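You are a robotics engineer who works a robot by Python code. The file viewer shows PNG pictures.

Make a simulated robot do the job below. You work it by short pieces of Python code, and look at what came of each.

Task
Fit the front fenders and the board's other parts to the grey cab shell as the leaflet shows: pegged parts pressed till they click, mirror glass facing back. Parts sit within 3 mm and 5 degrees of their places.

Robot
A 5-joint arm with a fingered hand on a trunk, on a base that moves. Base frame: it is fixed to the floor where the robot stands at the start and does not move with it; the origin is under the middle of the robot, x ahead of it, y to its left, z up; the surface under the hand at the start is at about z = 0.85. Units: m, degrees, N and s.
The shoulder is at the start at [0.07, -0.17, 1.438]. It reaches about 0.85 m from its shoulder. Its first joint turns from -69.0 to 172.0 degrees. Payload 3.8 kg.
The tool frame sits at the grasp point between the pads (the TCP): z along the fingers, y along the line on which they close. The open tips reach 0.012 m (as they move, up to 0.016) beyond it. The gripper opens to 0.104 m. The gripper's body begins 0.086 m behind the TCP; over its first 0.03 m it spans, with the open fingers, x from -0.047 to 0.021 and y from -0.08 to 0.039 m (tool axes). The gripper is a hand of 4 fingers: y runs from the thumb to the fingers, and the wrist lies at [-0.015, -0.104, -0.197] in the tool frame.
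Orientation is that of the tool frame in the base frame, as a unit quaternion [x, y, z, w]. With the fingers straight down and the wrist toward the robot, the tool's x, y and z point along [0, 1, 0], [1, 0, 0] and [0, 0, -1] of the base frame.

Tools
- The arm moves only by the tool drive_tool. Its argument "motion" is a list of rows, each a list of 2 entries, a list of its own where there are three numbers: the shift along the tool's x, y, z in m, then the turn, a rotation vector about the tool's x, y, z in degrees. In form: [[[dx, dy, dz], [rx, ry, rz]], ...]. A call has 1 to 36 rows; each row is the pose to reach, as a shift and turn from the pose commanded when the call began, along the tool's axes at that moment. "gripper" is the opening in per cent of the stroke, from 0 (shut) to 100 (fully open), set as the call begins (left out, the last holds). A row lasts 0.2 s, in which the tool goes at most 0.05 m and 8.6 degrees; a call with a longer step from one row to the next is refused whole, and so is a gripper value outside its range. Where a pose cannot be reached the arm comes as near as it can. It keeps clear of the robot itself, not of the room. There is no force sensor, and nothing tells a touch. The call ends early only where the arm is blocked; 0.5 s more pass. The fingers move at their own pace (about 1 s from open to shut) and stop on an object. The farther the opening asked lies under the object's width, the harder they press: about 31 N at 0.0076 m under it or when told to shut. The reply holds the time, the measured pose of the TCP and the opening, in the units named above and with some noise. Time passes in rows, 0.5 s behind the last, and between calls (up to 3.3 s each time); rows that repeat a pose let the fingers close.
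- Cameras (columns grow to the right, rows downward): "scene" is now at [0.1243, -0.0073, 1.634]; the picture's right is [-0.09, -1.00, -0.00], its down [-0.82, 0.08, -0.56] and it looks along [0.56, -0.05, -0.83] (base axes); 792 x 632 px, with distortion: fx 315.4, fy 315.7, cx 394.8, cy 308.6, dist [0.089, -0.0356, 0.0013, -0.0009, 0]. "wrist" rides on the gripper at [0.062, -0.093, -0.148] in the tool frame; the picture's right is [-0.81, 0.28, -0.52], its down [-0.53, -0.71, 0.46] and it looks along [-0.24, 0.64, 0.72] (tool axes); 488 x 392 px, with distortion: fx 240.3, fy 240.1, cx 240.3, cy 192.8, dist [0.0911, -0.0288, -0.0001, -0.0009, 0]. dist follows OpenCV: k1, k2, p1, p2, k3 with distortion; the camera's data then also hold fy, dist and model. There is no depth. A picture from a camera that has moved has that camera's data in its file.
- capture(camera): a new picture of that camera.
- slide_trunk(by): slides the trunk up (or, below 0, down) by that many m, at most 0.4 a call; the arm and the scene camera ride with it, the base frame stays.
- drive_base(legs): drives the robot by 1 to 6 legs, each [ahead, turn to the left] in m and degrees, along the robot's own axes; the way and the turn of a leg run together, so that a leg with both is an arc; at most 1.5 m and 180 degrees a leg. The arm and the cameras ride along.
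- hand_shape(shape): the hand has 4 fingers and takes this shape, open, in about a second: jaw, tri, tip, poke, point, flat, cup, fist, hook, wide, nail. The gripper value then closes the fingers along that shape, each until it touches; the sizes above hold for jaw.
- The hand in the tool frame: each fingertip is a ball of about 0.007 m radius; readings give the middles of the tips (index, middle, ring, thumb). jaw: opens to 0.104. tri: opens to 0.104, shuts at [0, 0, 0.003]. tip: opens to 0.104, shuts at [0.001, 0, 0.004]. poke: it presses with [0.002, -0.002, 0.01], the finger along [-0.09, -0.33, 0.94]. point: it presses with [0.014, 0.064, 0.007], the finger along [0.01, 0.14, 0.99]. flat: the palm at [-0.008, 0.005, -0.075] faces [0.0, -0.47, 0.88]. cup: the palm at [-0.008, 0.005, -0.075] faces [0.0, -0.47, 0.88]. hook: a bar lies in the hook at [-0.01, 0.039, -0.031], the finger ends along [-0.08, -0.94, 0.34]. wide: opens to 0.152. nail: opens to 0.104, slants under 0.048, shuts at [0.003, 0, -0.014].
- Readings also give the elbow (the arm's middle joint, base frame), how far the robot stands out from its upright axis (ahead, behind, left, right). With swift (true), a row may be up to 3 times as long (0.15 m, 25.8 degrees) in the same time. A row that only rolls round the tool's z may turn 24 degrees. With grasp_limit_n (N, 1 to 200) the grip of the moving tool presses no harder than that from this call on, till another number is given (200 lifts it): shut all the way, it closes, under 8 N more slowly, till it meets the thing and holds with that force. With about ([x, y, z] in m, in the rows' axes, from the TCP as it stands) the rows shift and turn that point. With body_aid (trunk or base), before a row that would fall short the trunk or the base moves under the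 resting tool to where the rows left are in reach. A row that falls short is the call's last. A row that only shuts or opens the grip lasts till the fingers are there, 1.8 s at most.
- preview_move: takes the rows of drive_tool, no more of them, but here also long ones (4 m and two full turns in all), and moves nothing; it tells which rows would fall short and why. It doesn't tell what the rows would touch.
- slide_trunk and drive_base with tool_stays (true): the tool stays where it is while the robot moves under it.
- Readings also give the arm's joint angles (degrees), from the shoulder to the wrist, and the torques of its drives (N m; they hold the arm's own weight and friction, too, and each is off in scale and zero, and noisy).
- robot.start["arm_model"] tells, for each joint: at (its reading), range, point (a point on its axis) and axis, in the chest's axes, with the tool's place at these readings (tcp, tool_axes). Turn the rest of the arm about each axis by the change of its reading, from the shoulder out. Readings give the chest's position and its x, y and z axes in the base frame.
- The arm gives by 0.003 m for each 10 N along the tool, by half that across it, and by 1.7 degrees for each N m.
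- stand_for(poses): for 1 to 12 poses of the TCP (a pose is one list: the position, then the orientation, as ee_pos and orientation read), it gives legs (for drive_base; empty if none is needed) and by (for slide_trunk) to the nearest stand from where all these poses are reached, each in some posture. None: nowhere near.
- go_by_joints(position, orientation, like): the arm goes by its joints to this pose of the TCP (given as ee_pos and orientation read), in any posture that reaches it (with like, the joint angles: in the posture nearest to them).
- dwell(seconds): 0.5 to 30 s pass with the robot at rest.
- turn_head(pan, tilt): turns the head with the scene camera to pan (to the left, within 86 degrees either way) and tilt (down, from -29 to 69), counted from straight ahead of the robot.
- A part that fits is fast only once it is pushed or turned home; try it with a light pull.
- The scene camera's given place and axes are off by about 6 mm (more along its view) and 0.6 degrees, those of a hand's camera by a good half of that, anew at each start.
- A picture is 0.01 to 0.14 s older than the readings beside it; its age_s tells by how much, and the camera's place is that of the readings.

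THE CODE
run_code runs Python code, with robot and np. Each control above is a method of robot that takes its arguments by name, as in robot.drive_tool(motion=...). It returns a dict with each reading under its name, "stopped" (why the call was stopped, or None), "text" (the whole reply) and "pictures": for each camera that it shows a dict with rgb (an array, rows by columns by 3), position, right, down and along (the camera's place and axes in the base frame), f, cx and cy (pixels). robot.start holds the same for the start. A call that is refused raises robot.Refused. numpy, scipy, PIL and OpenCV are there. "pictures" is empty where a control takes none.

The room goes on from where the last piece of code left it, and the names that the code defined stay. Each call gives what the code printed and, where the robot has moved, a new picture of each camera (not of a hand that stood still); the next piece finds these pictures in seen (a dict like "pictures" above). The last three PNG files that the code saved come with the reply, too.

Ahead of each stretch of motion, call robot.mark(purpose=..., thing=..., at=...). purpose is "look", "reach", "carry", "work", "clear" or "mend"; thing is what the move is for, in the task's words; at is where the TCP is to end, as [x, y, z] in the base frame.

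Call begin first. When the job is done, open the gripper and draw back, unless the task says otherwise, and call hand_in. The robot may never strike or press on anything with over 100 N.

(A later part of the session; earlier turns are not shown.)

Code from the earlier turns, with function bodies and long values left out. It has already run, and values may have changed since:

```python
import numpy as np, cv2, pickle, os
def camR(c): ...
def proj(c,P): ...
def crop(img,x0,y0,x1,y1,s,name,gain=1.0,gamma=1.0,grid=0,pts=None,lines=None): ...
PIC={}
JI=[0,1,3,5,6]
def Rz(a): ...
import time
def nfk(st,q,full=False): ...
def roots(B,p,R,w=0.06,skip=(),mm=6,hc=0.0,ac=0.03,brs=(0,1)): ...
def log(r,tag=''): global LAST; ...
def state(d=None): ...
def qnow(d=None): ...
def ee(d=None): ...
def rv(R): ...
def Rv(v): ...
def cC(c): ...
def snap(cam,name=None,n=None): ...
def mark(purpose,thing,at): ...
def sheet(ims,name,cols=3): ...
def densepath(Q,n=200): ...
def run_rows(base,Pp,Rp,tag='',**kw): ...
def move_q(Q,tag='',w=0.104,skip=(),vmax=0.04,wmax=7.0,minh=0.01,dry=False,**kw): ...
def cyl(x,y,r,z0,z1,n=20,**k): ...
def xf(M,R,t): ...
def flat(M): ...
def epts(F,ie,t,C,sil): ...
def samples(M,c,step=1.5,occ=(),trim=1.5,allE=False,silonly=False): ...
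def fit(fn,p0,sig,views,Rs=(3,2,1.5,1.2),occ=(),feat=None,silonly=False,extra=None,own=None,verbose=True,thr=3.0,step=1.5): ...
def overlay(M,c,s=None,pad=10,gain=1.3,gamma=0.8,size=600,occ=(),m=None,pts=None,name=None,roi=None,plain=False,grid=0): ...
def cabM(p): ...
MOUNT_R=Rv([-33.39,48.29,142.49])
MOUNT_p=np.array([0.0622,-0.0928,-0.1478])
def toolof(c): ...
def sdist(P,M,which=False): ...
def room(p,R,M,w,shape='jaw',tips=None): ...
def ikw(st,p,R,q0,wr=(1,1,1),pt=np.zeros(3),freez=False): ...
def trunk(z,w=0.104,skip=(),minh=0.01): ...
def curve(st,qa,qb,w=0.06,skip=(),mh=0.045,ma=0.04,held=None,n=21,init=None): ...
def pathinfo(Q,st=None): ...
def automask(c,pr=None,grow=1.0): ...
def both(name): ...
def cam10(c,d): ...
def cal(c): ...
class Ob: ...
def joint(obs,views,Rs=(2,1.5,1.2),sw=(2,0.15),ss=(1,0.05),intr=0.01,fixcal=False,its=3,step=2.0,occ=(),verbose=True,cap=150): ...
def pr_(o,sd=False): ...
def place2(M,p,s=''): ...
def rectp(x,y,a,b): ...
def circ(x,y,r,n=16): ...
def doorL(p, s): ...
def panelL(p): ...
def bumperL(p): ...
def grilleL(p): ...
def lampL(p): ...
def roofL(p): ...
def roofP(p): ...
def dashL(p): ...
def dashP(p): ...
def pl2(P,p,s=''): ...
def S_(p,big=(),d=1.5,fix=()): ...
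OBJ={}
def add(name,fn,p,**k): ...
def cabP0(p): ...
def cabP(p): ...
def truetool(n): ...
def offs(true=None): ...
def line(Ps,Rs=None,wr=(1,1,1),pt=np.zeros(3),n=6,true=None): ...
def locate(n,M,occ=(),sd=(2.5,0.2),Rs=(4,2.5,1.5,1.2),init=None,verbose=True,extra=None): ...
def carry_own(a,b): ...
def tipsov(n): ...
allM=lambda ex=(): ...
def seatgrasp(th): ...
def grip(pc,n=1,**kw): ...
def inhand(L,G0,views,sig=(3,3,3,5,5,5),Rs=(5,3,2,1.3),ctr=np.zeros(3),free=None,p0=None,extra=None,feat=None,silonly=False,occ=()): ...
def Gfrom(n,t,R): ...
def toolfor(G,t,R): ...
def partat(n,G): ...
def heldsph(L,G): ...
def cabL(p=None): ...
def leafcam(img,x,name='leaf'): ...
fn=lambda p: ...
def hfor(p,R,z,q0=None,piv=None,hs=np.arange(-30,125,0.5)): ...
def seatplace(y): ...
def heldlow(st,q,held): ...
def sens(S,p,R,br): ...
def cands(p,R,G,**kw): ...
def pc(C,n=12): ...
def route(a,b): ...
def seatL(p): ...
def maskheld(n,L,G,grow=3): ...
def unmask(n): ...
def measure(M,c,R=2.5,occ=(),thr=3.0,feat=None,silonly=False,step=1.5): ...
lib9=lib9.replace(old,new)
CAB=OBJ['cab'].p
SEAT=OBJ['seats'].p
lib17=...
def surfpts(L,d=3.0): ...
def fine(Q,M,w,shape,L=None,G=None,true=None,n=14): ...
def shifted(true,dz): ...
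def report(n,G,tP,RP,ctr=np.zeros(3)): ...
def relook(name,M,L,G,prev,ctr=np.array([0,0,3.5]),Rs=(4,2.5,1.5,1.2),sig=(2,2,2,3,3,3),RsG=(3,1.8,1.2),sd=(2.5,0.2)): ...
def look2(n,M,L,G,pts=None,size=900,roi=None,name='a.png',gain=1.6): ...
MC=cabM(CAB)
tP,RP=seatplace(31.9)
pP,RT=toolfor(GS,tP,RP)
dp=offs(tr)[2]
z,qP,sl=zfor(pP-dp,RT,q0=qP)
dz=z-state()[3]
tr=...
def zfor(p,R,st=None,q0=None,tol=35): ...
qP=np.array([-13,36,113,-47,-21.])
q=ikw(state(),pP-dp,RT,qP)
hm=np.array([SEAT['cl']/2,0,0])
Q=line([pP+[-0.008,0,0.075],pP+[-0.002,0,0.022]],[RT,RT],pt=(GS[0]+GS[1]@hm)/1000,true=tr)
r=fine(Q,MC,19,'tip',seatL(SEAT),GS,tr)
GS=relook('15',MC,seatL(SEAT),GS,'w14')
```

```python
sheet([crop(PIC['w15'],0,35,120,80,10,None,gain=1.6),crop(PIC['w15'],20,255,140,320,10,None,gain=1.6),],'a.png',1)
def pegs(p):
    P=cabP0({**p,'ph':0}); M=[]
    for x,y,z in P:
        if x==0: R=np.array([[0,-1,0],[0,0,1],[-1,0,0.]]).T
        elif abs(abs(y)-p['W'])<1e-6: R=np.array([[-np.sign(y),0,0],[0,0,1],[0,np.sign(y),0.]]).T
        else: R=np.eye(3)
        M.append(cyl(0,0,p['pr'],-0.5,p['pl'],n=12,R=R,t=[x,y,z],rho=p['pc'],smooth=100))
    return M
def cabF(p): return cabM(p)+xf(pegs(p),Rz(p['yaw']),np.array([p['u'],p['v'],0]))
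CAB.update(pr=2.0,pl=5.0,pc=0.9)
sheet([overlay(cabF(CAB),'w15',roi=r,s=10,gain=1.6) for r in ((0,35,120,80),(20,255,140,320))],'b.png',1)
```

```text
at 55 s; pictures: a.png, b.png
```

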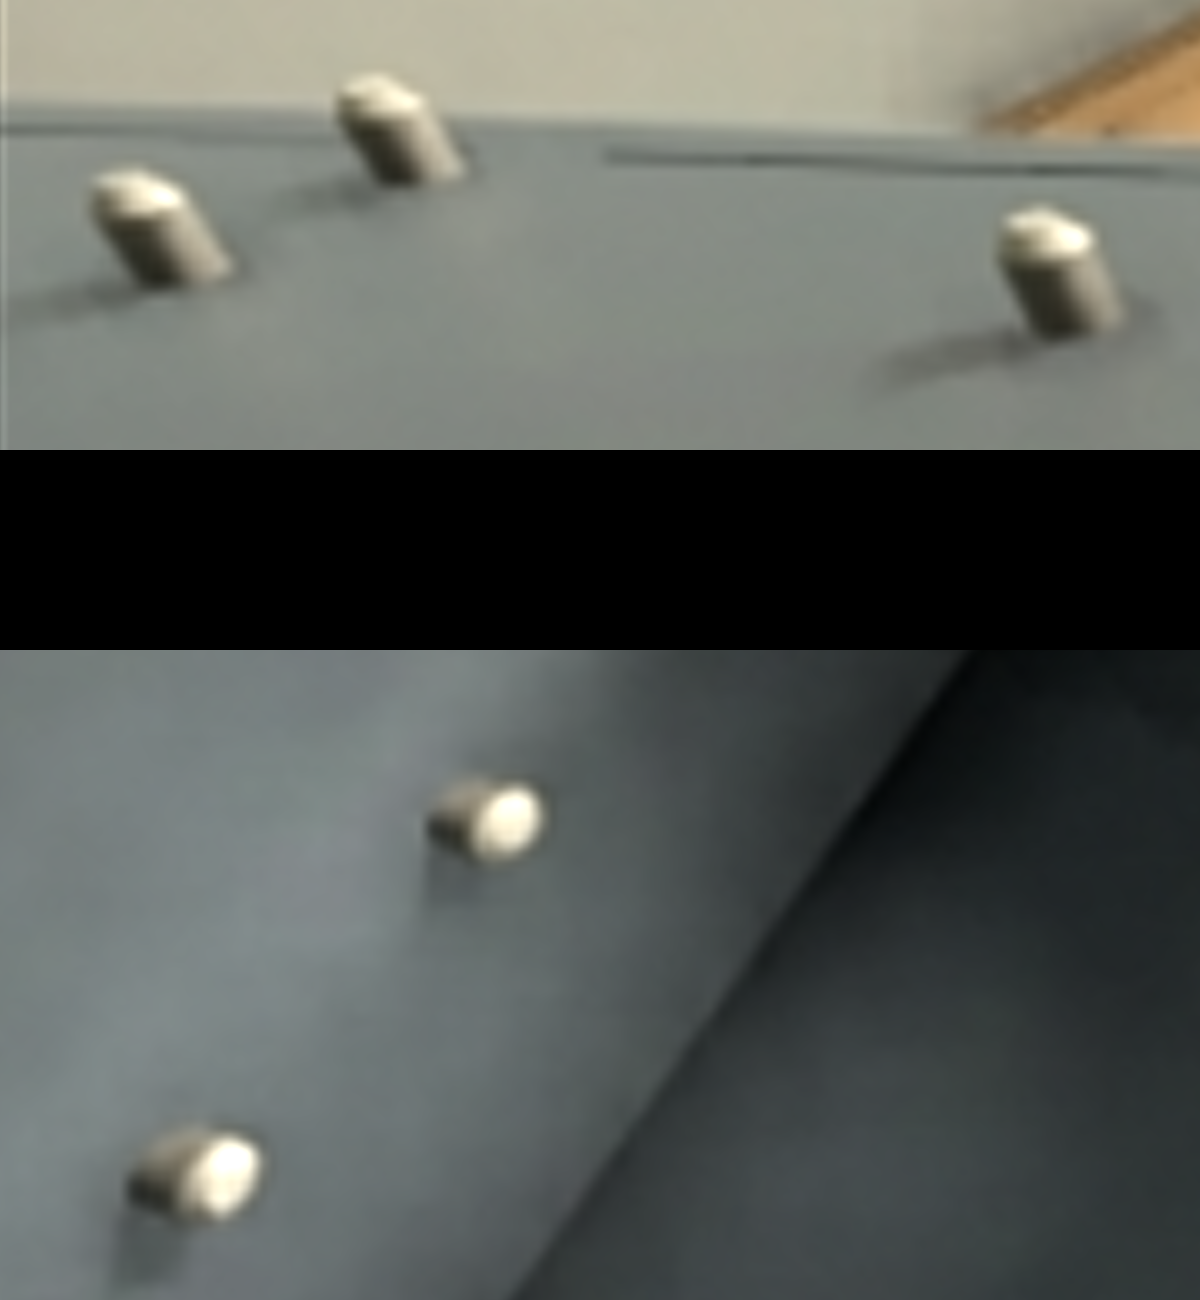

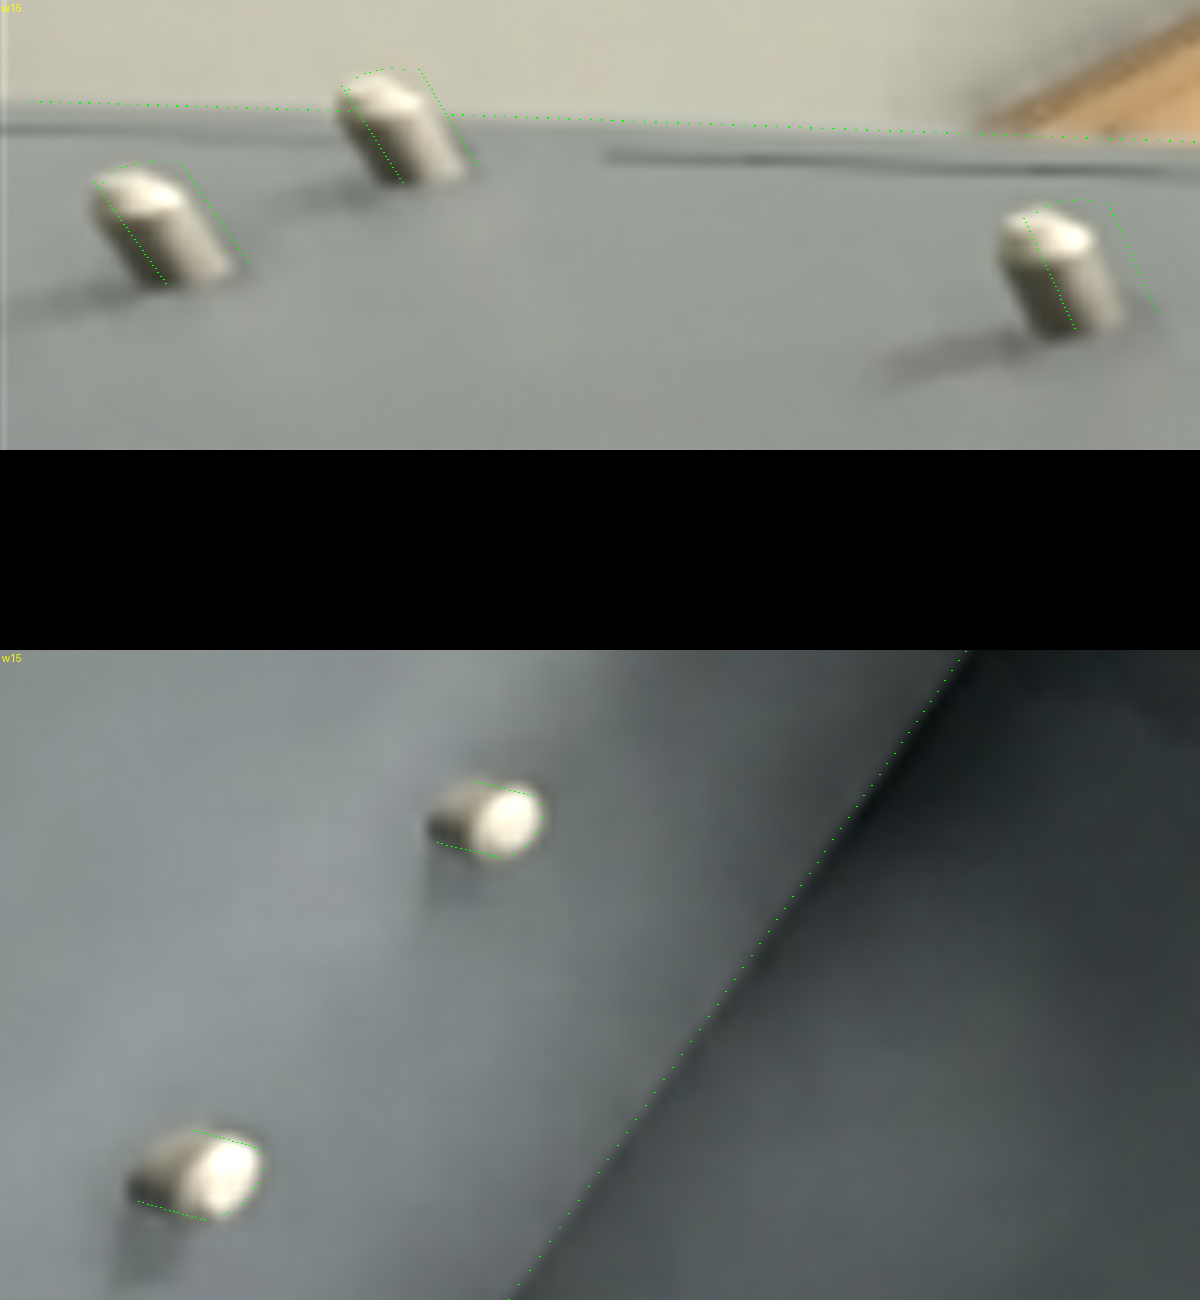

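```python
OBJ['cab'].p=CAB; MC=cabF(CAB)
def aim(n,G,tP,RP,ctr,offs_,vmax=0.012,wr=(1,1,1),w=0.02,tag='aim',**kw):
    """move the held part's point ctr to its place + offsets (part axes, mm)"""
    tr=truetool(n); Ps=[toolfor(G,tP+RP@np.array(o,float),RP)[0] for o in offs_]; RT=RP@G[1].T
    Q=line(Ps,[RT]*len(Ps),wr=wr,pt=(G[0]+G[1]@ctr)/1000,true=tr,n=3); return move_q(Q,tag,w=w,skip=('cab','parts'),vmax=vmax,minh=-0.01,**kw)
aim('w15',GS,tP,RP,hm,[(0,0,7)])
GS=relook('16',MC,seatL(SEAT),GS,'w15',Rs=(2.5,1.5,1.2)); report('w16',GS,tP,RP,hm)
look2('w16',MC,seatL(SEAT),GS,roi=(20,140,260,330),size=900); print(LAST['joint torques'])
```

```text
orientation left over (tool axes) [ 0.1  -0.7   0.48]
3 rows {'hand': 0.196, 'at': 0.99, 'arm': 0.059, 'self': 0.179, 'qm': 25.4} every row is in reach
t 56.2 stop None | st [-0.052  -0.7507 57.3534  1.4473] q [-15.1  40.5 115.7 -44.9 -18.5] 
  tcp [ 0.5385 -0.5629  1.0571] y [0.0137 0.9999 0.0069] z [ 0.7863 -0.0065 -0.6178] w 0.0135 tip
tx=0.16(0.14) ty=-0.22(0.18) tz=-0.56(0.34) rx=-0.01(0.25) ry=-0.38(0.39) rz=0.07(0.20)
   w16:n456/0.32
w16 n 1513 mad 0.35 true-cam [-2.08 -1.36  0.64] [ 0.11 -0.18  0.15] ee-cam [ 0.6 -2.   1.4]
w16 part off its place (part axes): mm [-1.39 -0.22  5.82] deg [-0.61  1.13 -0.14]
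[5.17, 5.38, -0.54, 3.79, 0.05, 0.88, 0.19]
at 56 s; pictures: scene, wrist, a.png
```

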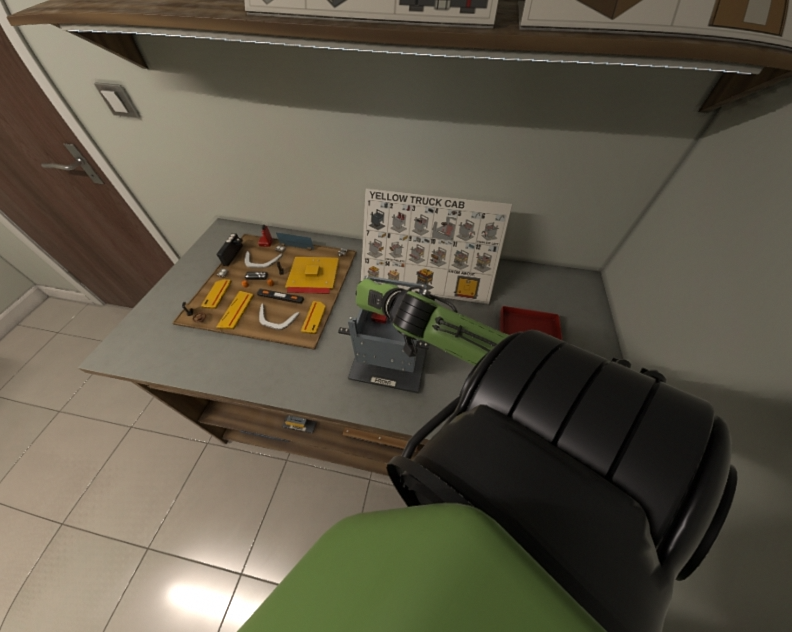

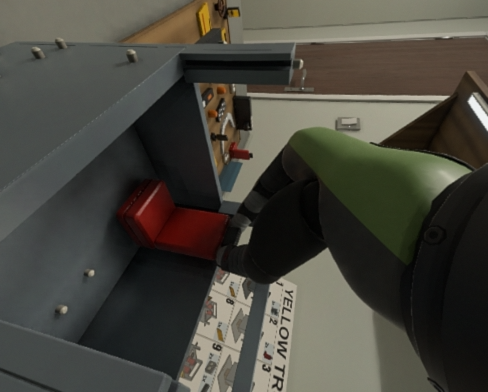

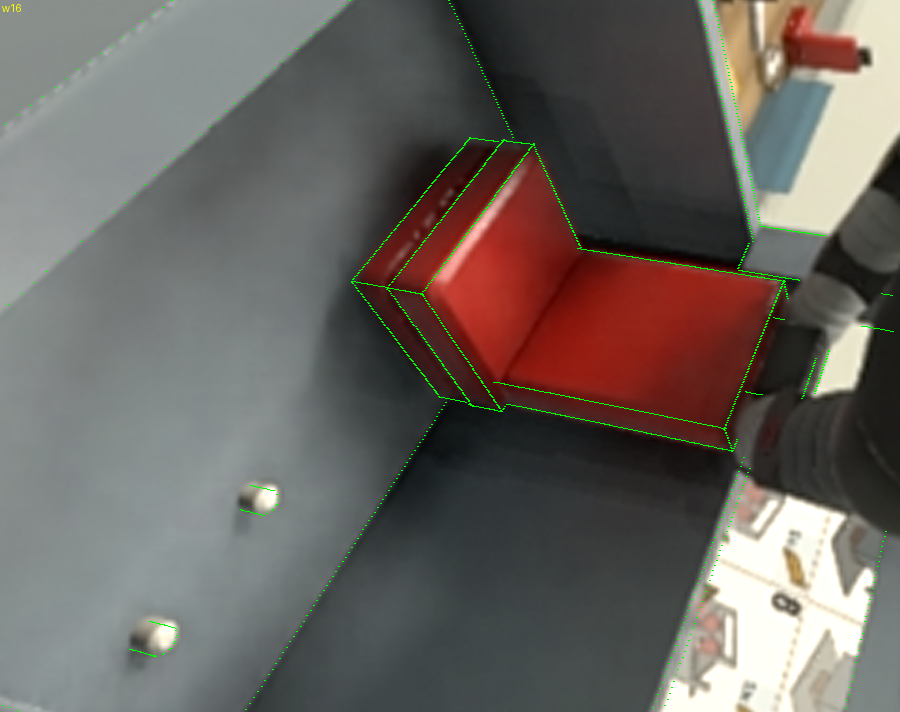

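```python
lib9=lib9.replace("    if silonly: crease&=dec\n","    if silonly: crease&=dec\n    if not allE: use=use&(np.linalg.norm(C-A,axis=1)/c['f']<rep(lambda p:p.get('mmpx',1e9)))\n"); exec(lib9[lib9.index('def samples('):lib9.index('def measure(')]); open('/workdir/lib9.py','w').write(lib9)
_pegs=pegs
def pegs(p):
    M=_pegs(p)
    for q in M: q['mmpx']=0.85
    return M
o=OBJ['cab']; o.fn=cabF; o.pts=None; o.p.update(pz1=1012,pz2=1011.5,lz=955.6,gz=955.4,buz=921.8,d1z=1012.6,d2z=1003.8,f1z=973,f2z=967.6); o.p0=dict(o.p); o.sig.update(pr=0.3,pl=0.3); o.sig.pop('ph')
OBJ['seats'].skip|={'w15','w16','s15','s16'}
for n in ('w14','w15','w16'): maskheld(n,seatL(SEAT),GS)
VW=['w0','w2','w3','w6','w8','w9','w10','w14','w15','w16','s0','s1','s2','s6','s9','s14']
t=time.time(); joint(list(OBJ.values()),VW,Rs=(2.5,1.6,1.2),its=2,cap=500); print(time.time()-t); CAB=OBJ['cab'].p; SEAT=OBJ['seats'].p; pr_(OBJ['cab']); MC=cabF(CAB)
for n in ('w14','w15','w16'): unmask(n)
GS=inhand(seatL(SEAT),GS,['w14','w15','w16'],ctr=np.array([0,0,3.5]),Rs=(2,1.2))
tP,RP=seatplace(31.9); hm=np.array([SEAT['cl']/2,0,0])
for n in ('w15','w16'): report(n,GS,tP,RP,hm)
overlay(MC,'w16',roi=(0,20,330,392),size=1200,gain=1.6,name='a.png',m=measure(MC,cal('w16'),1.5))
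```

```text
wrist [ 1.09  1.94  0.51  0.31  0.26 -0.1  -0.   -0.   -0.   -0.  ] [0.71 0.74 0.77 0.07 0.05 0.06 0.01 0.01 0.01 0.01]
scene [ 5.5   8.34 10.29 -0.43  0.26  0.49 -0.   -0.   -0.    0.  ] [0.8  0.63 1.04 0.03 0.05 0.05 0.01 0.01 0.01 0.01]
w0 1258 0.25 own(C) [-0.7 -1.2  0.1] [-0.12  0.04 -0.  ]
w2 1160 0.24 own(C) [ 1.5 -0.9 -0.1] [-0.08  0.13  0.1 ]
w3 1202 0.23 own(C) [ 0.8 -0.2 -0.3] [-0.05  0.15  0.11]
w6 1876 0.25 own(C) [ 0.4  0.3 -1.8] [-0.05 -0.01 -0.05]
w8 816 0.15 own(C) [ 1.7  1.2 -0.1] [-0.06  0.08 -0.09]
w9 409 0.16 own(C) [ 1.  -0.2 -1.6] [ 0.14 -0.09  0.15]
w10 486 0.16 own(C) [-0.1 -1.  -2. ] [ 0.17 -0.07  0.08]
w14 1873 0.19 own(C) [-2.2 -0.4 -0.1] [ 0.02 -0.13  0.03]
w15 1773 0.21 own(C) [-1.6 -1.2 -0.8] [-0.04  0.01 -0.06]
w16 1690 0.26 own(C) [-2.  -1.6  0.3] [ 0.1  -0.17  0.03]
s0 1468 0.2 own(C) [0.4 0.3 0.4] [ 0.01  0.02 -0.02]
s1 1867 0.23 own(C) [-0.6  0.7  0.2] [-0.04  0.02  0.01]
s2 1447 0.26 own(C) [ 0.5 -0.1 -0.4] [0.01 0.01 0.01]
s6 1731 0.24 own(C) [ 0.4  0.2 -0.2] [ 0.01  0.01 -0.  ]
s9 1495 0.25 own(C) [-0.  -0.  -0.5] [ 0.01 -0.    0.01]
s14 1138 0.28 own(C) [-0.2 -0.   0.4] [-0.   -0.01 -0.01]
39.52352547645569
cab u=420.6 v=-592.6 yaw=-0.6 W=74.8 L=140.0 tw=5.6 zt=1029.2 zb=909.6 zp=1085.2 a0=14.6 a1=50.8 za=964.0 fpl=13.9 fpw=14.5 rpl=13.9 rpw=14.6 m0=0.1 m1=14.1 mw=104.0 mz0=1031.3 mz1=1037.5 s0=0.5 s1=3.3 s2=7.1 s3=13.9 sw=60.3 tf=10.0 ztf=1028.9 tr=6.0 ztr=1043.1 bl=5.6 bz=1075.2 zf=972.7 b0=-24.5 b1=164.0 bw=96.0 bz1=856.8 ph=3.4 rx=133.6 ry=67.0 fx=8.1 fy=70.2 mx=7.2 my1=96.7 my2=85.3 sx=101.6 sy1=43.0 sy2=21.0 d1x=96.9 d1z=1012.6 d2x=33.0 d2z=1003.8 f1x=92.1 f1z=973.0 f2x=47.7 f2z=967.6 ly1=63.8 ly2=47.7 lz=955.8 gy=22.2 gz=955.4 by=49.9 buz=921.8 py1=47.5 pz1=1011.7 py2=-47.8 pz2=1011.5 dx=25.0 dy1=40.2 dy2=-24.3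 pr=2.1 pl=4.8 pc=0.9
tx=0.43(0.07) ty=-0.06(0.09) tz=-0.05(0.19) rx=0.10(0.12) ry=0.25(0.19) rz=0.11(0.10)
   w14:n484/0.27 w15:n467/0.31 w16:n462/0.32
w15 part off its place (part axes): mm [ 1.76 -1.01 22.71] deg [-0.79  1.36 -0.42]
w16 part off its place (part axes): mm [-1.11  0.3   6.65] deg [-0.63  0.88 -0.42]
at 56 s; pictures: a.png
```

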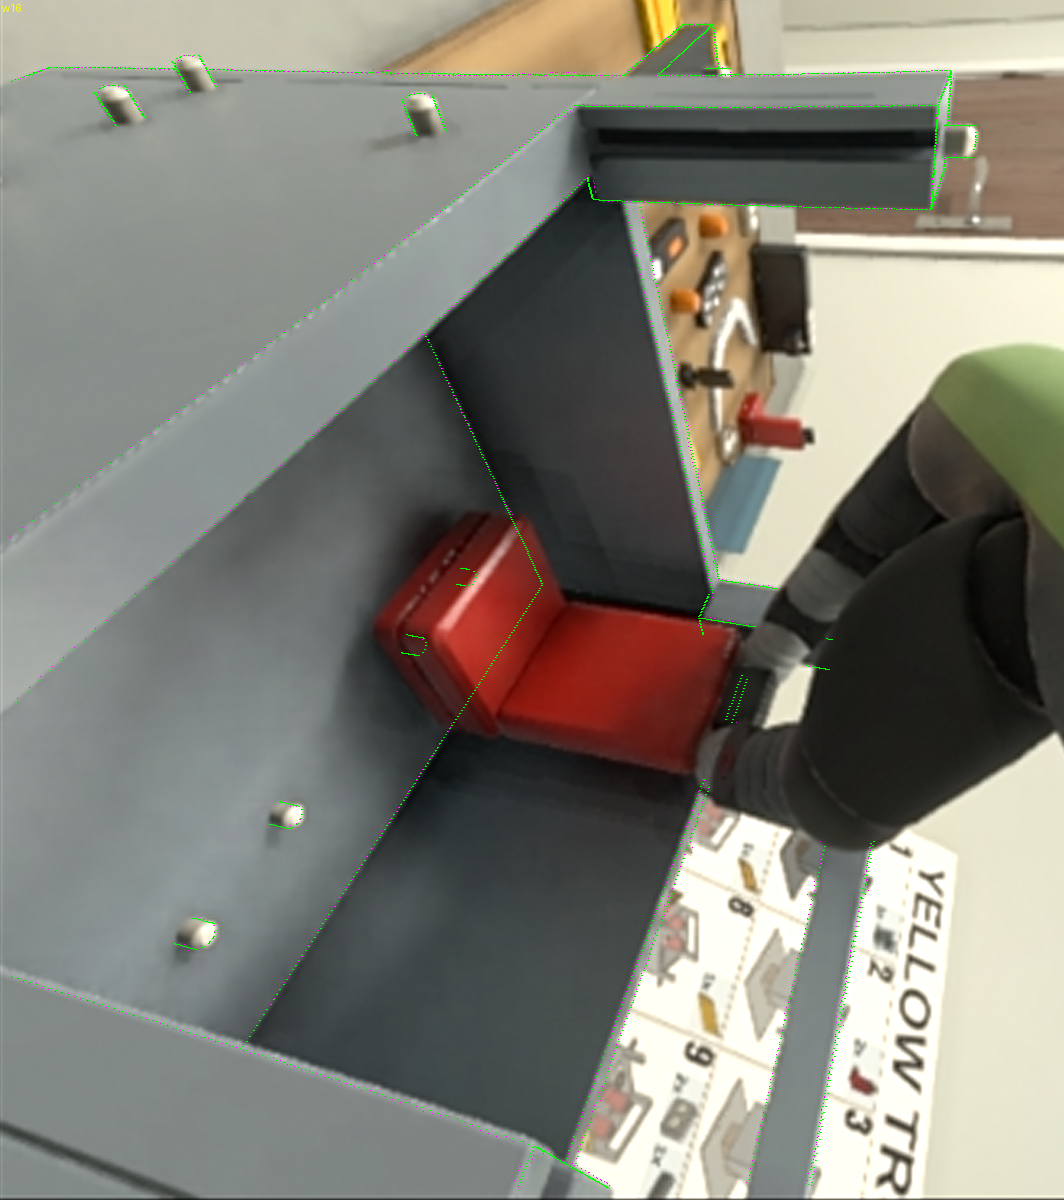

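```python
mark('work','seat',toolfor(GS,tP,RP)[0])
aim('w16',GS,tP,RP,hm,[(0,0,6),(0,0,2)],vmax=0.003)
G2=relook('17',MC,seatL(SEAT),GS,'w16',Rs=(2.5,1.5,1.2)); report('w17',G2,tP,RP,hm); report('w17',GS,tP,RP,hm)
look2('w17',MC,seatL(SEAT),G2,roi=(20,140,260,330),size=900); print(LAST['joint torques'],LAST['fingertips'])
```

```text
orientation left over (tool axes) [ 0.12 -0.76  0.52]
4 rows {'hand': 0.19, 'at': 0.99, 'arm': 0.054, 'self': 0.177, 'qm': 28.2} every row is in reach
t 57.9 stop None | st [-0.052  -0.7507 57.3534  1.4473] q [-15.1  39.7 115.4 -45.  -19.6] 
  tcp [ 0.5356 -0.5631  1.0539] y [ 0.0108  0.9999 -0.0014] z [ 0.7872 -0.0094 -0.6167] w 0.0135 tip
tx=-0.11(0.15) ty=0.02(0.19) tz=0.01(0.36) rx=-0.08(0.26) ry=0.19(0.45) rz=-0.11(0.21)
   w17:n428/0.28
w17 n 691 mad 0.39 true-cam [-1.55 -0.7  -0.27] [-0.12 -0.06  0.36] ee-cam [-1.2  0.4 -0.2]
w17 part off its place (part axes): mm [-0.13  3.2   3.96] deg [0.05 0.63 0.15]
w17 part off its place (part axes): mm [-0.3   3.13  3.83] deg [0.01 0.82 0.02]
[4.51, 5.86, -0.63, 4.05, 0.09, 0.77, 0.18] [[0.0002, 0.0137, 0.0041], [-0.0082, -0.0018, -0.059], [-0.0248, -0.0037, -0.0665], [0.0008, -0.015, 0.0032]]
at 58 s; pictures: scene, wrist, a.png
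```

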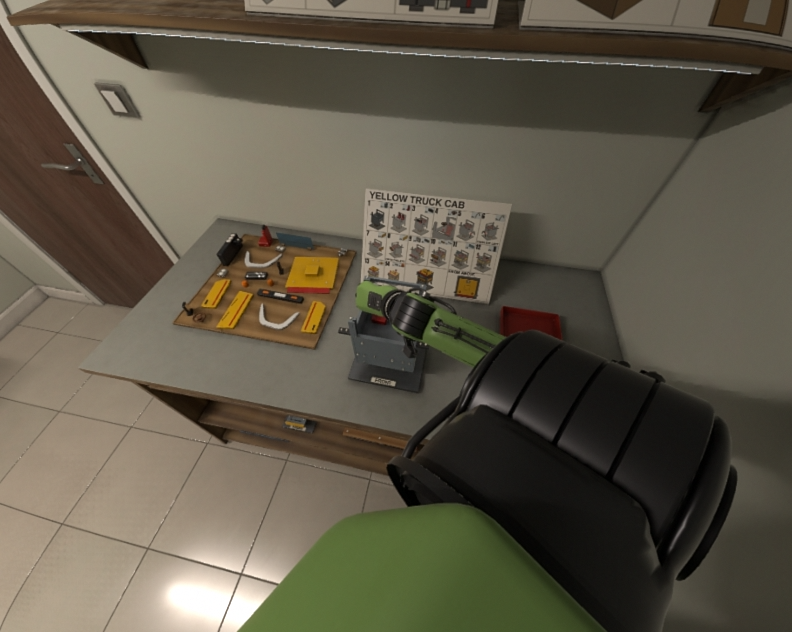

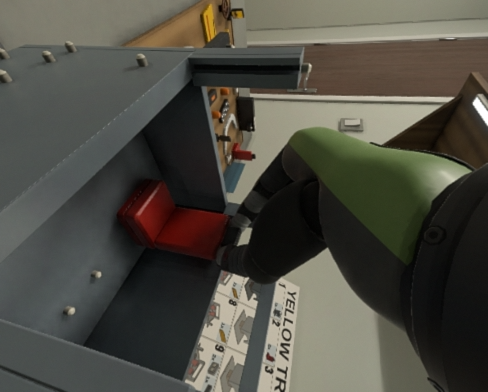

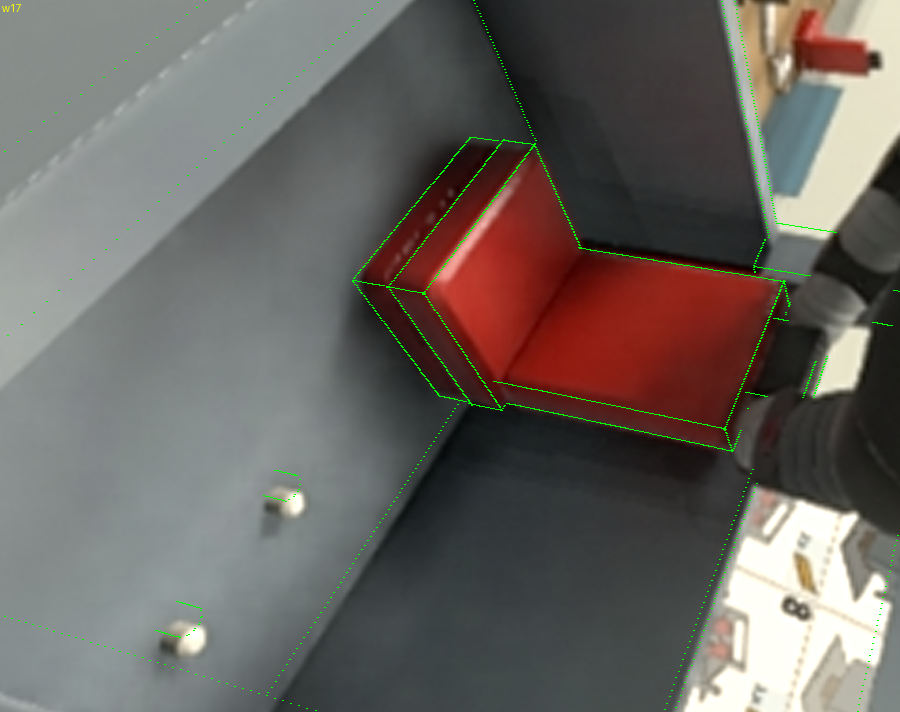

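```python
lib18=r'''
def coarse(M,c,rng=5.0,stp=0.8,occ=(),sig=3.5,silonly=False):
    """best shift of the model (mm, C axes) by oriented edge strength"""
    F,ie,t,sil=samples(M,c,3.0,occ,silonly=silonly)
    if len(ie)>500: k=np.linspace(0,len(ie)-1,500).astype(int); ie,t,sil=ie[k],t[k],sil[k]
    P=epts(F,ie,t,c['position']*1000,sil); uv=proj(c,P/1000); d=proj(c,(P+0.01*(F[1]-F[0])[ie])/1000)-uv; d/=np.linalg.norm(d,axis=1,keepdims=True); n=np.c_[-d[:,1],d[:,0]]
    I=cv2.GaussianBlur(np.log(c['rgb'].astype(np.float32)+12),(0,0),1.0); gx=cv2.Sobel(I,cv2.CV_32F,1,0,ksize=3)/8; gy=cv2.Sobel(I,cv2.CV_32F,0,1,ksize=3)/8
    J=np.stack([proj(c,(P+e)/1000)-uv for e in np.eye(3)],-1)
    def score(D):
        X=(uv[None]+np.einsum('kij,nj->nki',J,D)).astype(np.float32); a=cv2.remap(gx,X[...,0],X[...,1],cv2.INTER_LINEAR); b=cv2.remap(gy,X[...,0],X[...,1],cv2.INTER_LINEAR)
        s=np.linalg.norm(a*n[None,:,0,None]+b*n[None,:,1,None],axis=-1); return np.tanh(s/0.1).mean(1)*(1-0.03*(D**2).sum(1)/sig**2)
    g=np.arange(-rng,rng+0.01,stp); D=np.array(np.meshgrid(g,g,g)).reshape(3,-1).T; s=np.concatenate([score(D[i:i+2000]) for i in range(0,len(D),2000)]); return D[s.argmax()]
def locate(n,M,occ=(),sd=(2.5,0.2),Rs=(2.5,1.6,1.2),init=None,verbose=True,extra=None,rng=5.0):
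    c=PIC[n]; c['own']=np.zeros(6) if init is None else np.r_[init[:3],0,0,0]
    if rng: c['own'][:3]-=camR(c).T@coarse(M,cal(n),rng,occ=occ)
    i0=c['own'].copy()
    fit(lambda p:M,{}, {},[n],Rs=Rs,occ=occ,own=np.array([sd[0]]*3+[sd[1]]*3),verbose=False,extra=extra); c['own']=i0+fit.own[0]
    if verbose:
        m=fit.ms[0]; cc=cal(n); e=((proj(cc,epts(flat(M),m['ie'],m['t'],cc['position']*1000,m['sil'])/1000)-m['pt'])*m['n']).sum(1)
        p,R=toolof(c); pt,Rt=truetool(n); pe,Re=ee(c['read']); pf,Rf=nfk(state(c['read']),qnow(c['read'])); print(n,'n',len(e),'mad %.2f'%(1.48*np.median(np.abs(e))),'true-cam',((pt-p)*1000).round(1),rv(Rt@R.T).round(2),'true-ee',((pt-pe)*1000).round(1),'true-fk',((pt-pf)*1000).round(1))
    return truetool(n)
def relook(name,M,L,G,prev,ctr=np.array([0,0,3.5]),Rs=(2.5,1.6,1.2),sig=(2,2,2,3,3,3),RsG=(3,1.8,1.2),sd=(2.5,0.2),new=True,rng=5.0):
    if new: both(name)
    n='w'+name; unmask(n)
    if L is not None:
        G=inhand(L,G,[n],ctr=ctr,Rs=RsG,sig=sig); maskheld(n,L,G)
    locate(n,M,init=0.6*carry_own(prev,n) if prev else None,Rs=Rs,sd=sd,rng=rng); unmask(n); return G
'''
open('/workdir/lib18.py','w').write(lib18); exec(lib18)
for nm,pv in (('14',None),('15',None),('16',None),('17',None)):
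    G2=relook(nm,MC,seatL(SEAT),GS,pv,new=False); report('w'+nm,GS,tP,RP,hm)
report('w17',G2,tP,RP,hm)
look2('w17',MC,seatL(SEAT),G2,roi=(20,140,260,330),size=800)
```

```text
tx=0.10(0.10) ty=-0.14(0.14) tz=-0.26(0.28) rx=0.21(0.19) ry=-0.06(0.27) rz=0.25(0.14)
   w14:n485/0.28
w14 n 1202 mad 0.18 true-cam [-2.2 -0.3  0.3] [ 0.03 -0.13  0.02] true-ee [-2.8  0.9 -0.9] true-fk [-2.1  1.  -0.8]
w14 part off its place (part axes): mm [  9.83   2.26 140.71] deg [-4.09  4.92 -4.89]
tx=-0.14(0.12) ty=0.18(0.15) tz=0.54(0.35) rx=-0.11(0.22) ry=0.23(0.34) rz=-0.13(0.17)
   w15:n464/0.26
w15 n 1611 mad 0.18 true-cam [-1.5 -1.3 -0.9] [-0.04  0.01 -0.03] true-ee [-1.9  0.6 -1.8] true-fk [-1.6  0.9 -1.7]
w15 part off its place (part axes): mm [ 1.76 -1.06 22.68] deg [-0.79  1.36 -0.39]
tx=0.03(0.13) ty=-0.04(0.18) tz=-0.18(0.34) rx=-0.09(0.25) ry=-0.24(0.39) rz=-0.10(0.19)
   w16:n461/0.29
w16 n 1595 mad 0.21 true-cam [-1.9 -1.5  0.9] [ 0.02 -0.12 -0.01] true-ee [-2.5  0.5 -0.5] true-fk [-1.8  0.7 -2. ]
w16 part off its place (part axes): mm [-1.03  0.47  6.66] deg [-0.54  0.84 -0.46]
tx=-0.09(0.15) ty=-0.02(0.19) tz=0.02(0.38) rx=-0.11(0.26) ry=0.13(0.45) rz=-0.07(0.21)
   w17:n428/0.29
w17 n 1592 mad 0.21 true-cam [-2.7  1.  -1.4] [ 0.02 -0.04  0.03] true-ee [-1.5  0.6 -1.3] true-fk [-1.6  1.1 -1.4]
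w17 part off its place (part axes): mm [0.89 1.18 2.67] deg [-0.12  0.8  -0.31]
w17 part off its place (part axes): mm [1.   1.21 2.77] deg [-0.13  0.66 -0.17]
at 58 s; pictures: a.png
```

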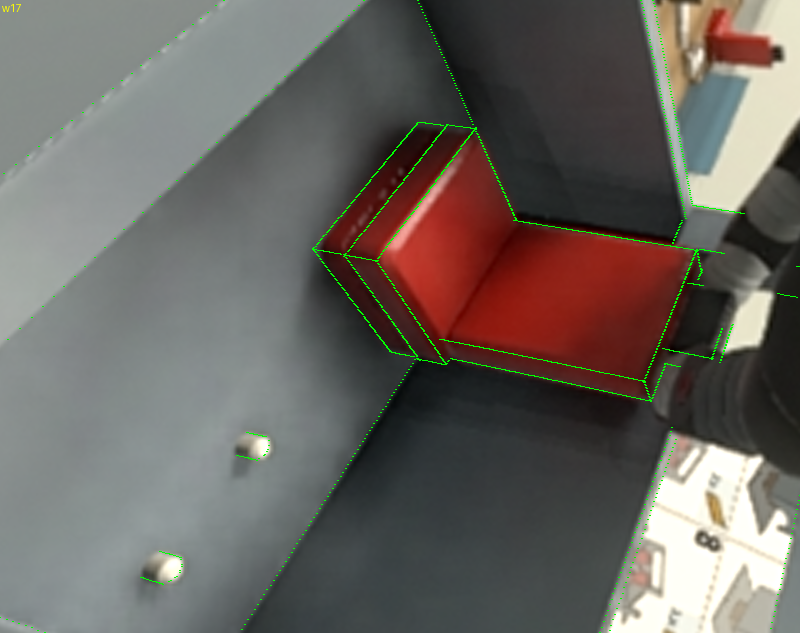

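```python
lib19=r'''
def usefk(c):
    """give the wrist picture the camera pose that follows from the joint readings (less noisy)"""
    d=c['read']; p,R=nfk(state(d),qnow(d)); pc,Rc=toolof(c); R=Rv(0.5*rv(Rc@R.T))@R
    c['given']={k:c[k] for k in ('position','right','down','along')}
    c['position']=p+R@MOUNT_p; c['right'],c['down'],c['along']=(R@MOUNT_R).T
def both(name):
    w=snap('wrist','w'+name); usefk(w); s=snap('scene','s'+name); automask(w); automask(s,toolof(w)); return w,s
def tool(): return nfk(state(),qnow())
def carry_own(a,b):
    pt,_=truetool(a); d=PIC[a]['read']; pf,_=nfk(state(d),qnow(d)); return np.r_[camR(PIC[b]).T@(pt-pf)*1000,0,0,0]
def shift(dC,n=1,hold=0,tag='shift',pt=np.zeros(3),**kw):
    """shift the commanded tool by dC (mm, C axes) in n rows, staying on the arm's reachable set"""
    st=state(); q=qnow(); p0,R0=nfk(st,q); Ps=[];Rs=[]
    for t in np.linspace(0,1,n+1)[1:]:
        q=ikw(st,p0+np.array(dC,float)*t/1000,R0,q,pt=pt); p,R=nfk(st,q); Ps.append(p); Rs.append(R)
    Ps+=[Ps[-1]]*hold; Rs+=[Rs[-1]]*hold
    r=run_rows((p0,R0),Ps,Rs,tag,**kw); p1,R1=nfk(state(),qnow()); print(tag,'asked',np.round(dC,1),'went',((p1+R1@pt-p0-R0@pt)*1000).round(1),'w',r['gripper_width'],r['stopped'],'tq',np.array(r['joint torques'])[JI]); return r
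def force(d0,d1=None):
    """rough force on the tool (N, C axes) from the change of the torques"""
    d1=d1 or LAST; st=state(d1); q=qnow(d1); p=nfk(st,q)[0]; J=np.array([(nfk(st,q+0.01*e)[0]-p)/np.radians(0.01) for e in np.eye(5)])
    dt=(np.array(d1['joint torques'])-np.array(d0['joint torques']))[JI]; w=np.array([1,1.5,2,6,6]); return np.linalg.lstsq(J*w[:,None],dt*w,rcond=None)[0].round(1)
'''
open('/workdir/lib19.py','w').write(lib19); exec(lib19)
lib18=lib18.replace("0.6*carry_own","carry_own"); open('/workdir/lib18.py','w').write(lib18); exec(lib18)
d0=LAST
shift([0.5,0.6,-6.0],n=4,pt=(GS[0]+GS[1]@hm)/1000,tag='press'); print('force',force(d0))
G2=relook('18',MC,seatL(SEAT),GS,'w17'); report('w18',G2,tP,RP,hm); report('w18',GS,tP,RP,hm)
look2('w18',MC,seatL(SEAT),G2,roi=(20,140,260,330),size=800); print(LAST['fingertips'])
```

```text
press asked [ 0.5  0.6 -6. ] went [ 1.3  3.6 -3.7] w 0.0128 None tq [2.15 3.48 2.43 0.43 0.38]
force [-1.4  2.7 -7.5]
tx=-0.68(0.13) ty=0.16(0.18) tz=-0.36(0.34) rx=-0.71(0.27) ry=0.73(0.38) rz=-1.31(0.18)
   w18:n461/0.26
w18 n 1584 mad 0.21 true-cam [-2.1 -1.3 -0.5] [ 0.08 -0.06 -0.03] true-ee [-1.4  0.9 -0.6] true-fk [-2.1 -1.3 -0.5]
w18 part off its place (part axes): mm [0.92 0.86 0.81] deg [ 0.2  -0.12  0.74]
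w18 part off its place (part axes): mm [ 0.13 -0.13 -0.16] deg [-0.38  0.61 -0.62]
[[-0.0005, 0.0133, 0.0044], [-0.0082, -0.0018, -0.059], [-0.0248, -0.0037, -0.0665], [0.0008, -0.015, 0.0032]]
at 59 s; pictures: scene, wrist, a.png
```

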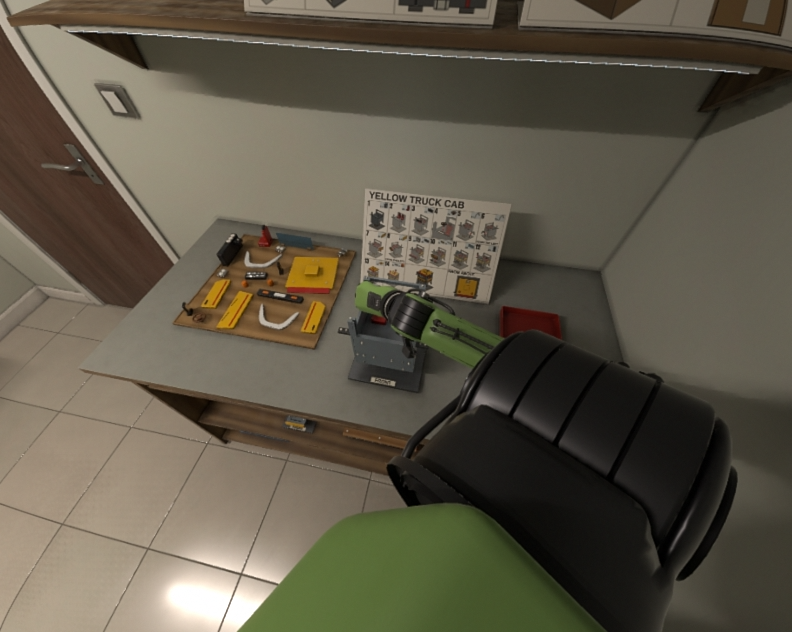

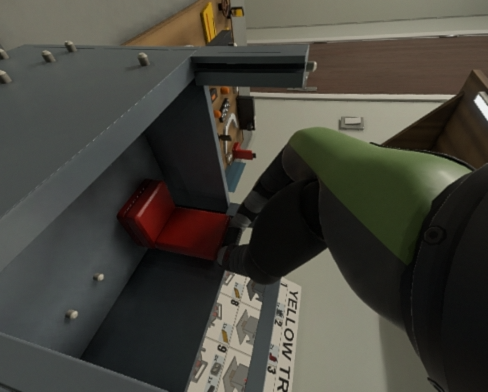

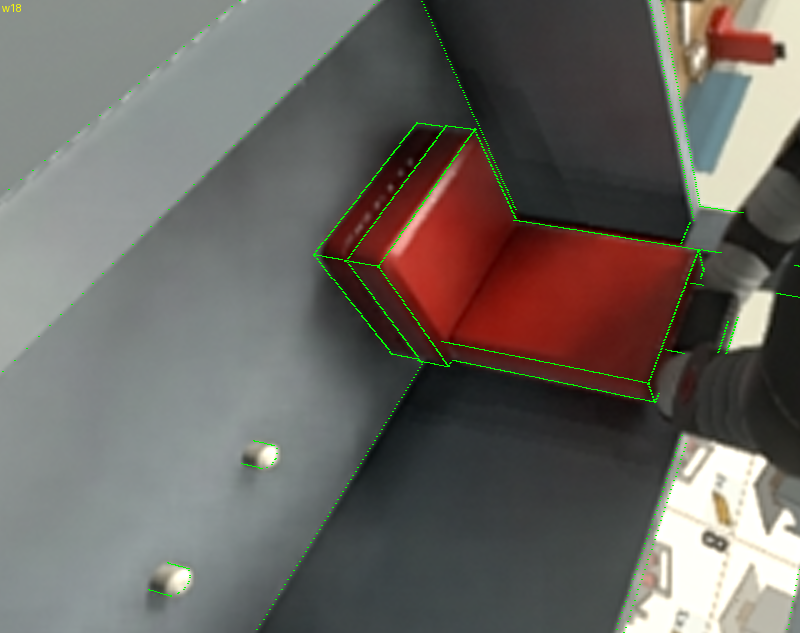

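```python
hp=(GS[0]+GS[1]@hm)/1000
shift([0,0,-3.0],n=2,pt=hp,tag='press'); print('force',force(d0))
G3=relook('19',MC,seatL(SEAT),G2,'w17'); report('w19',G3,tP,RP,hm); print(LAST['fingertips'][::3])
shift([0,0,8.3],n=3,pt=hp,tag='pull'); print('force',force(d0))
G4=relook('20',MC,seatL(SEAT),G2,'w17'); report('w20',G4,tP,RP,hm); print(LAST['fingertips'][::3])
sheet([look2('w19',MC,seatL(SEAT),G3,roi=(60,150,260,300),size=600,name=None),look2('w20',MC,seatL(SEAT),G4,roi=(60,150,260,300),size=600,name=None)],'a.png')
```

```text
press asked [ 0.  0. -3.] went [ 0.9 -2.6  0.4] w 0.0114 None tq [-0.05  2.52  1.19  0.31  0.46]
force [ -1.2   4.8 -12.3]
tx=-0.11(0.12) ty=0.27(0.17) tz=-0.04(0.33) rx=0.24(0.26) ry=0.48(0.38) rz=-0.08(0.18)
   w19:n464/0.24
w19 n 1601 mad 0.23 true-cam [-2.6  1.4 -1.2] [ 0.11 -0.1  -0.01] true-ee [-1.4  1.  -0.6] true-fk [-2.6  1.4 -1.2]
w19 part off its place (part axes): mm [1.08 0.8  0.76] deg [ 0.3  -0.47  0.73]
[[-0.0005, 0.0133, 0.0044], [-0.0008, -0.0137, 0.0013]]
pull asked [0.  0.  8.3] went [-0.7 -0.2  2.3] w 0.0113 None tq [5.22 5.94 4.81 1.04 0.16]
force [-0.6  0.4  1.6]
tx=1.23(0.13) ty=0.33(0.17) tz=0.37(0.34) rx=-0.06(0.26) ry=0.26(0.39) rz=0.33(0.18)
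   w20:n459/0.25
w20 n 1600 mad 0.21 true-cam [-1.8  0.9 -2. ] [ 0.01 -0.07  0.03] true-ee [-1.7  1.  -1.5] true-fk [-1.8  0.9 -2. ]
w20 part off its place (part axes): mm [1.22 0.9  0.92] deg [-0.13 -0.4   0.76]
[[0.0001, 0.0147, 0.0036], [0.0007, -0.0148, 0.0024]]
at 61 s; pictures: scene, wrist, a.png
```

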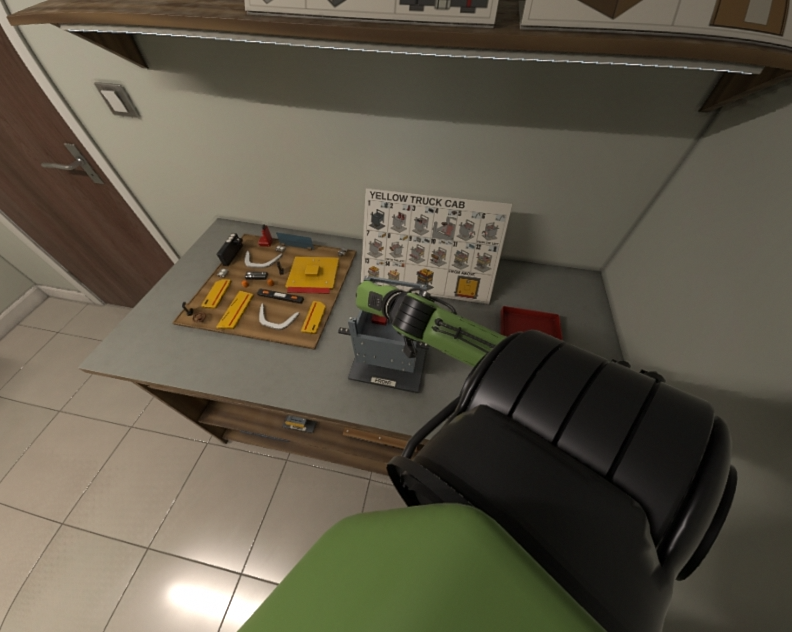

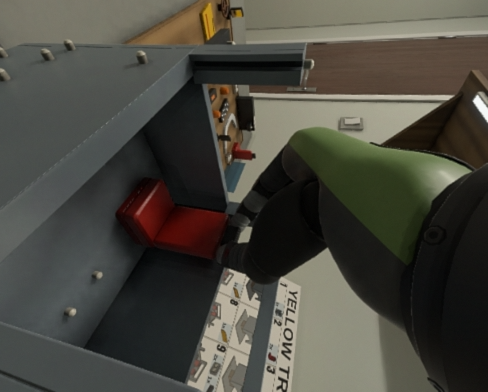

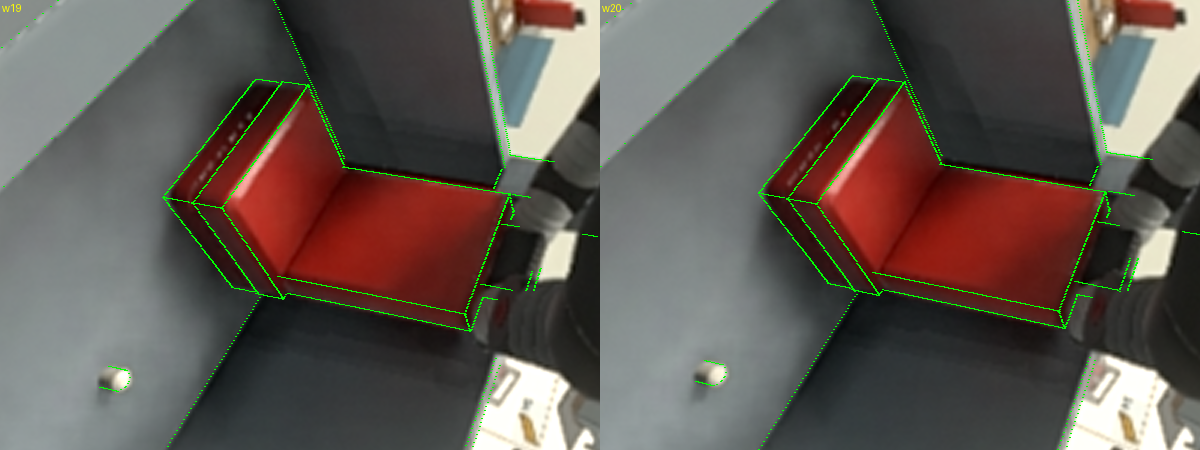

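```python
shift([0,0,2.5],n=1,pt=hp,tag='pull'); print('force',force(d0))
G5=relook('21',MC,seatL(SEAT),G4,'w20'); report('w21',G5,tP,RP,hm); print(LAST['fingertips'][::3])
for a in ('w17','w18','w19','w20','w21'): print(a,(truetool(a)[0]*1000).round(1),rv(truetool(a)[1]@RT.T).round(2))
```

```text
pull asked [0.  0.  2.5] went [-2.  -1.   3.4] w 0.0115 None tq [5.29 4.9  3.56 0.74 0.16]
force [ 0.9  1.8 -2.4]
tx=-0.15(0.14) ty=-0.20(0.19) tz=-0.50(0.36) rx=1.36(0.27) ry=-0.64(0.42) rz=2.30(0.21)
   w21:n447/0.33
w21 n 1618 mad 0.21 true-cam [-1.2  0.4 -1.3] [ 0.1  -0.04  0.03] true-ee [-2.7  0.2 -1.2] true-fk [-1.2  0.4 -1.3]
w21 part off its place (part axes): mm [1.99 0.51 5.34] deg [-1.03  0.38 -1.78]
[[0.0006, 0.0136, 0.0043], [0.0007, -0.0148, 0.0024]]
w17 [ 534.1 -562.5 1052.6] [ 0.17 -1.05 -0.65]
w18 [ 535.1 -561.6 1049.7] [ 0.43 -0.86 -0.97]
w19 [ 535.4 -561.7 1049.5] [ 0.55 -0.99 -0.84]
w20 [ 535.7 -562.4 1051. ] [ 0.46 -0.83 -0.8 ]
w21 [ 534.1 -563.7 1055.2] [ 0.4  -0.97 -0.85]
at 62 s; pictures: scene, wrist
```

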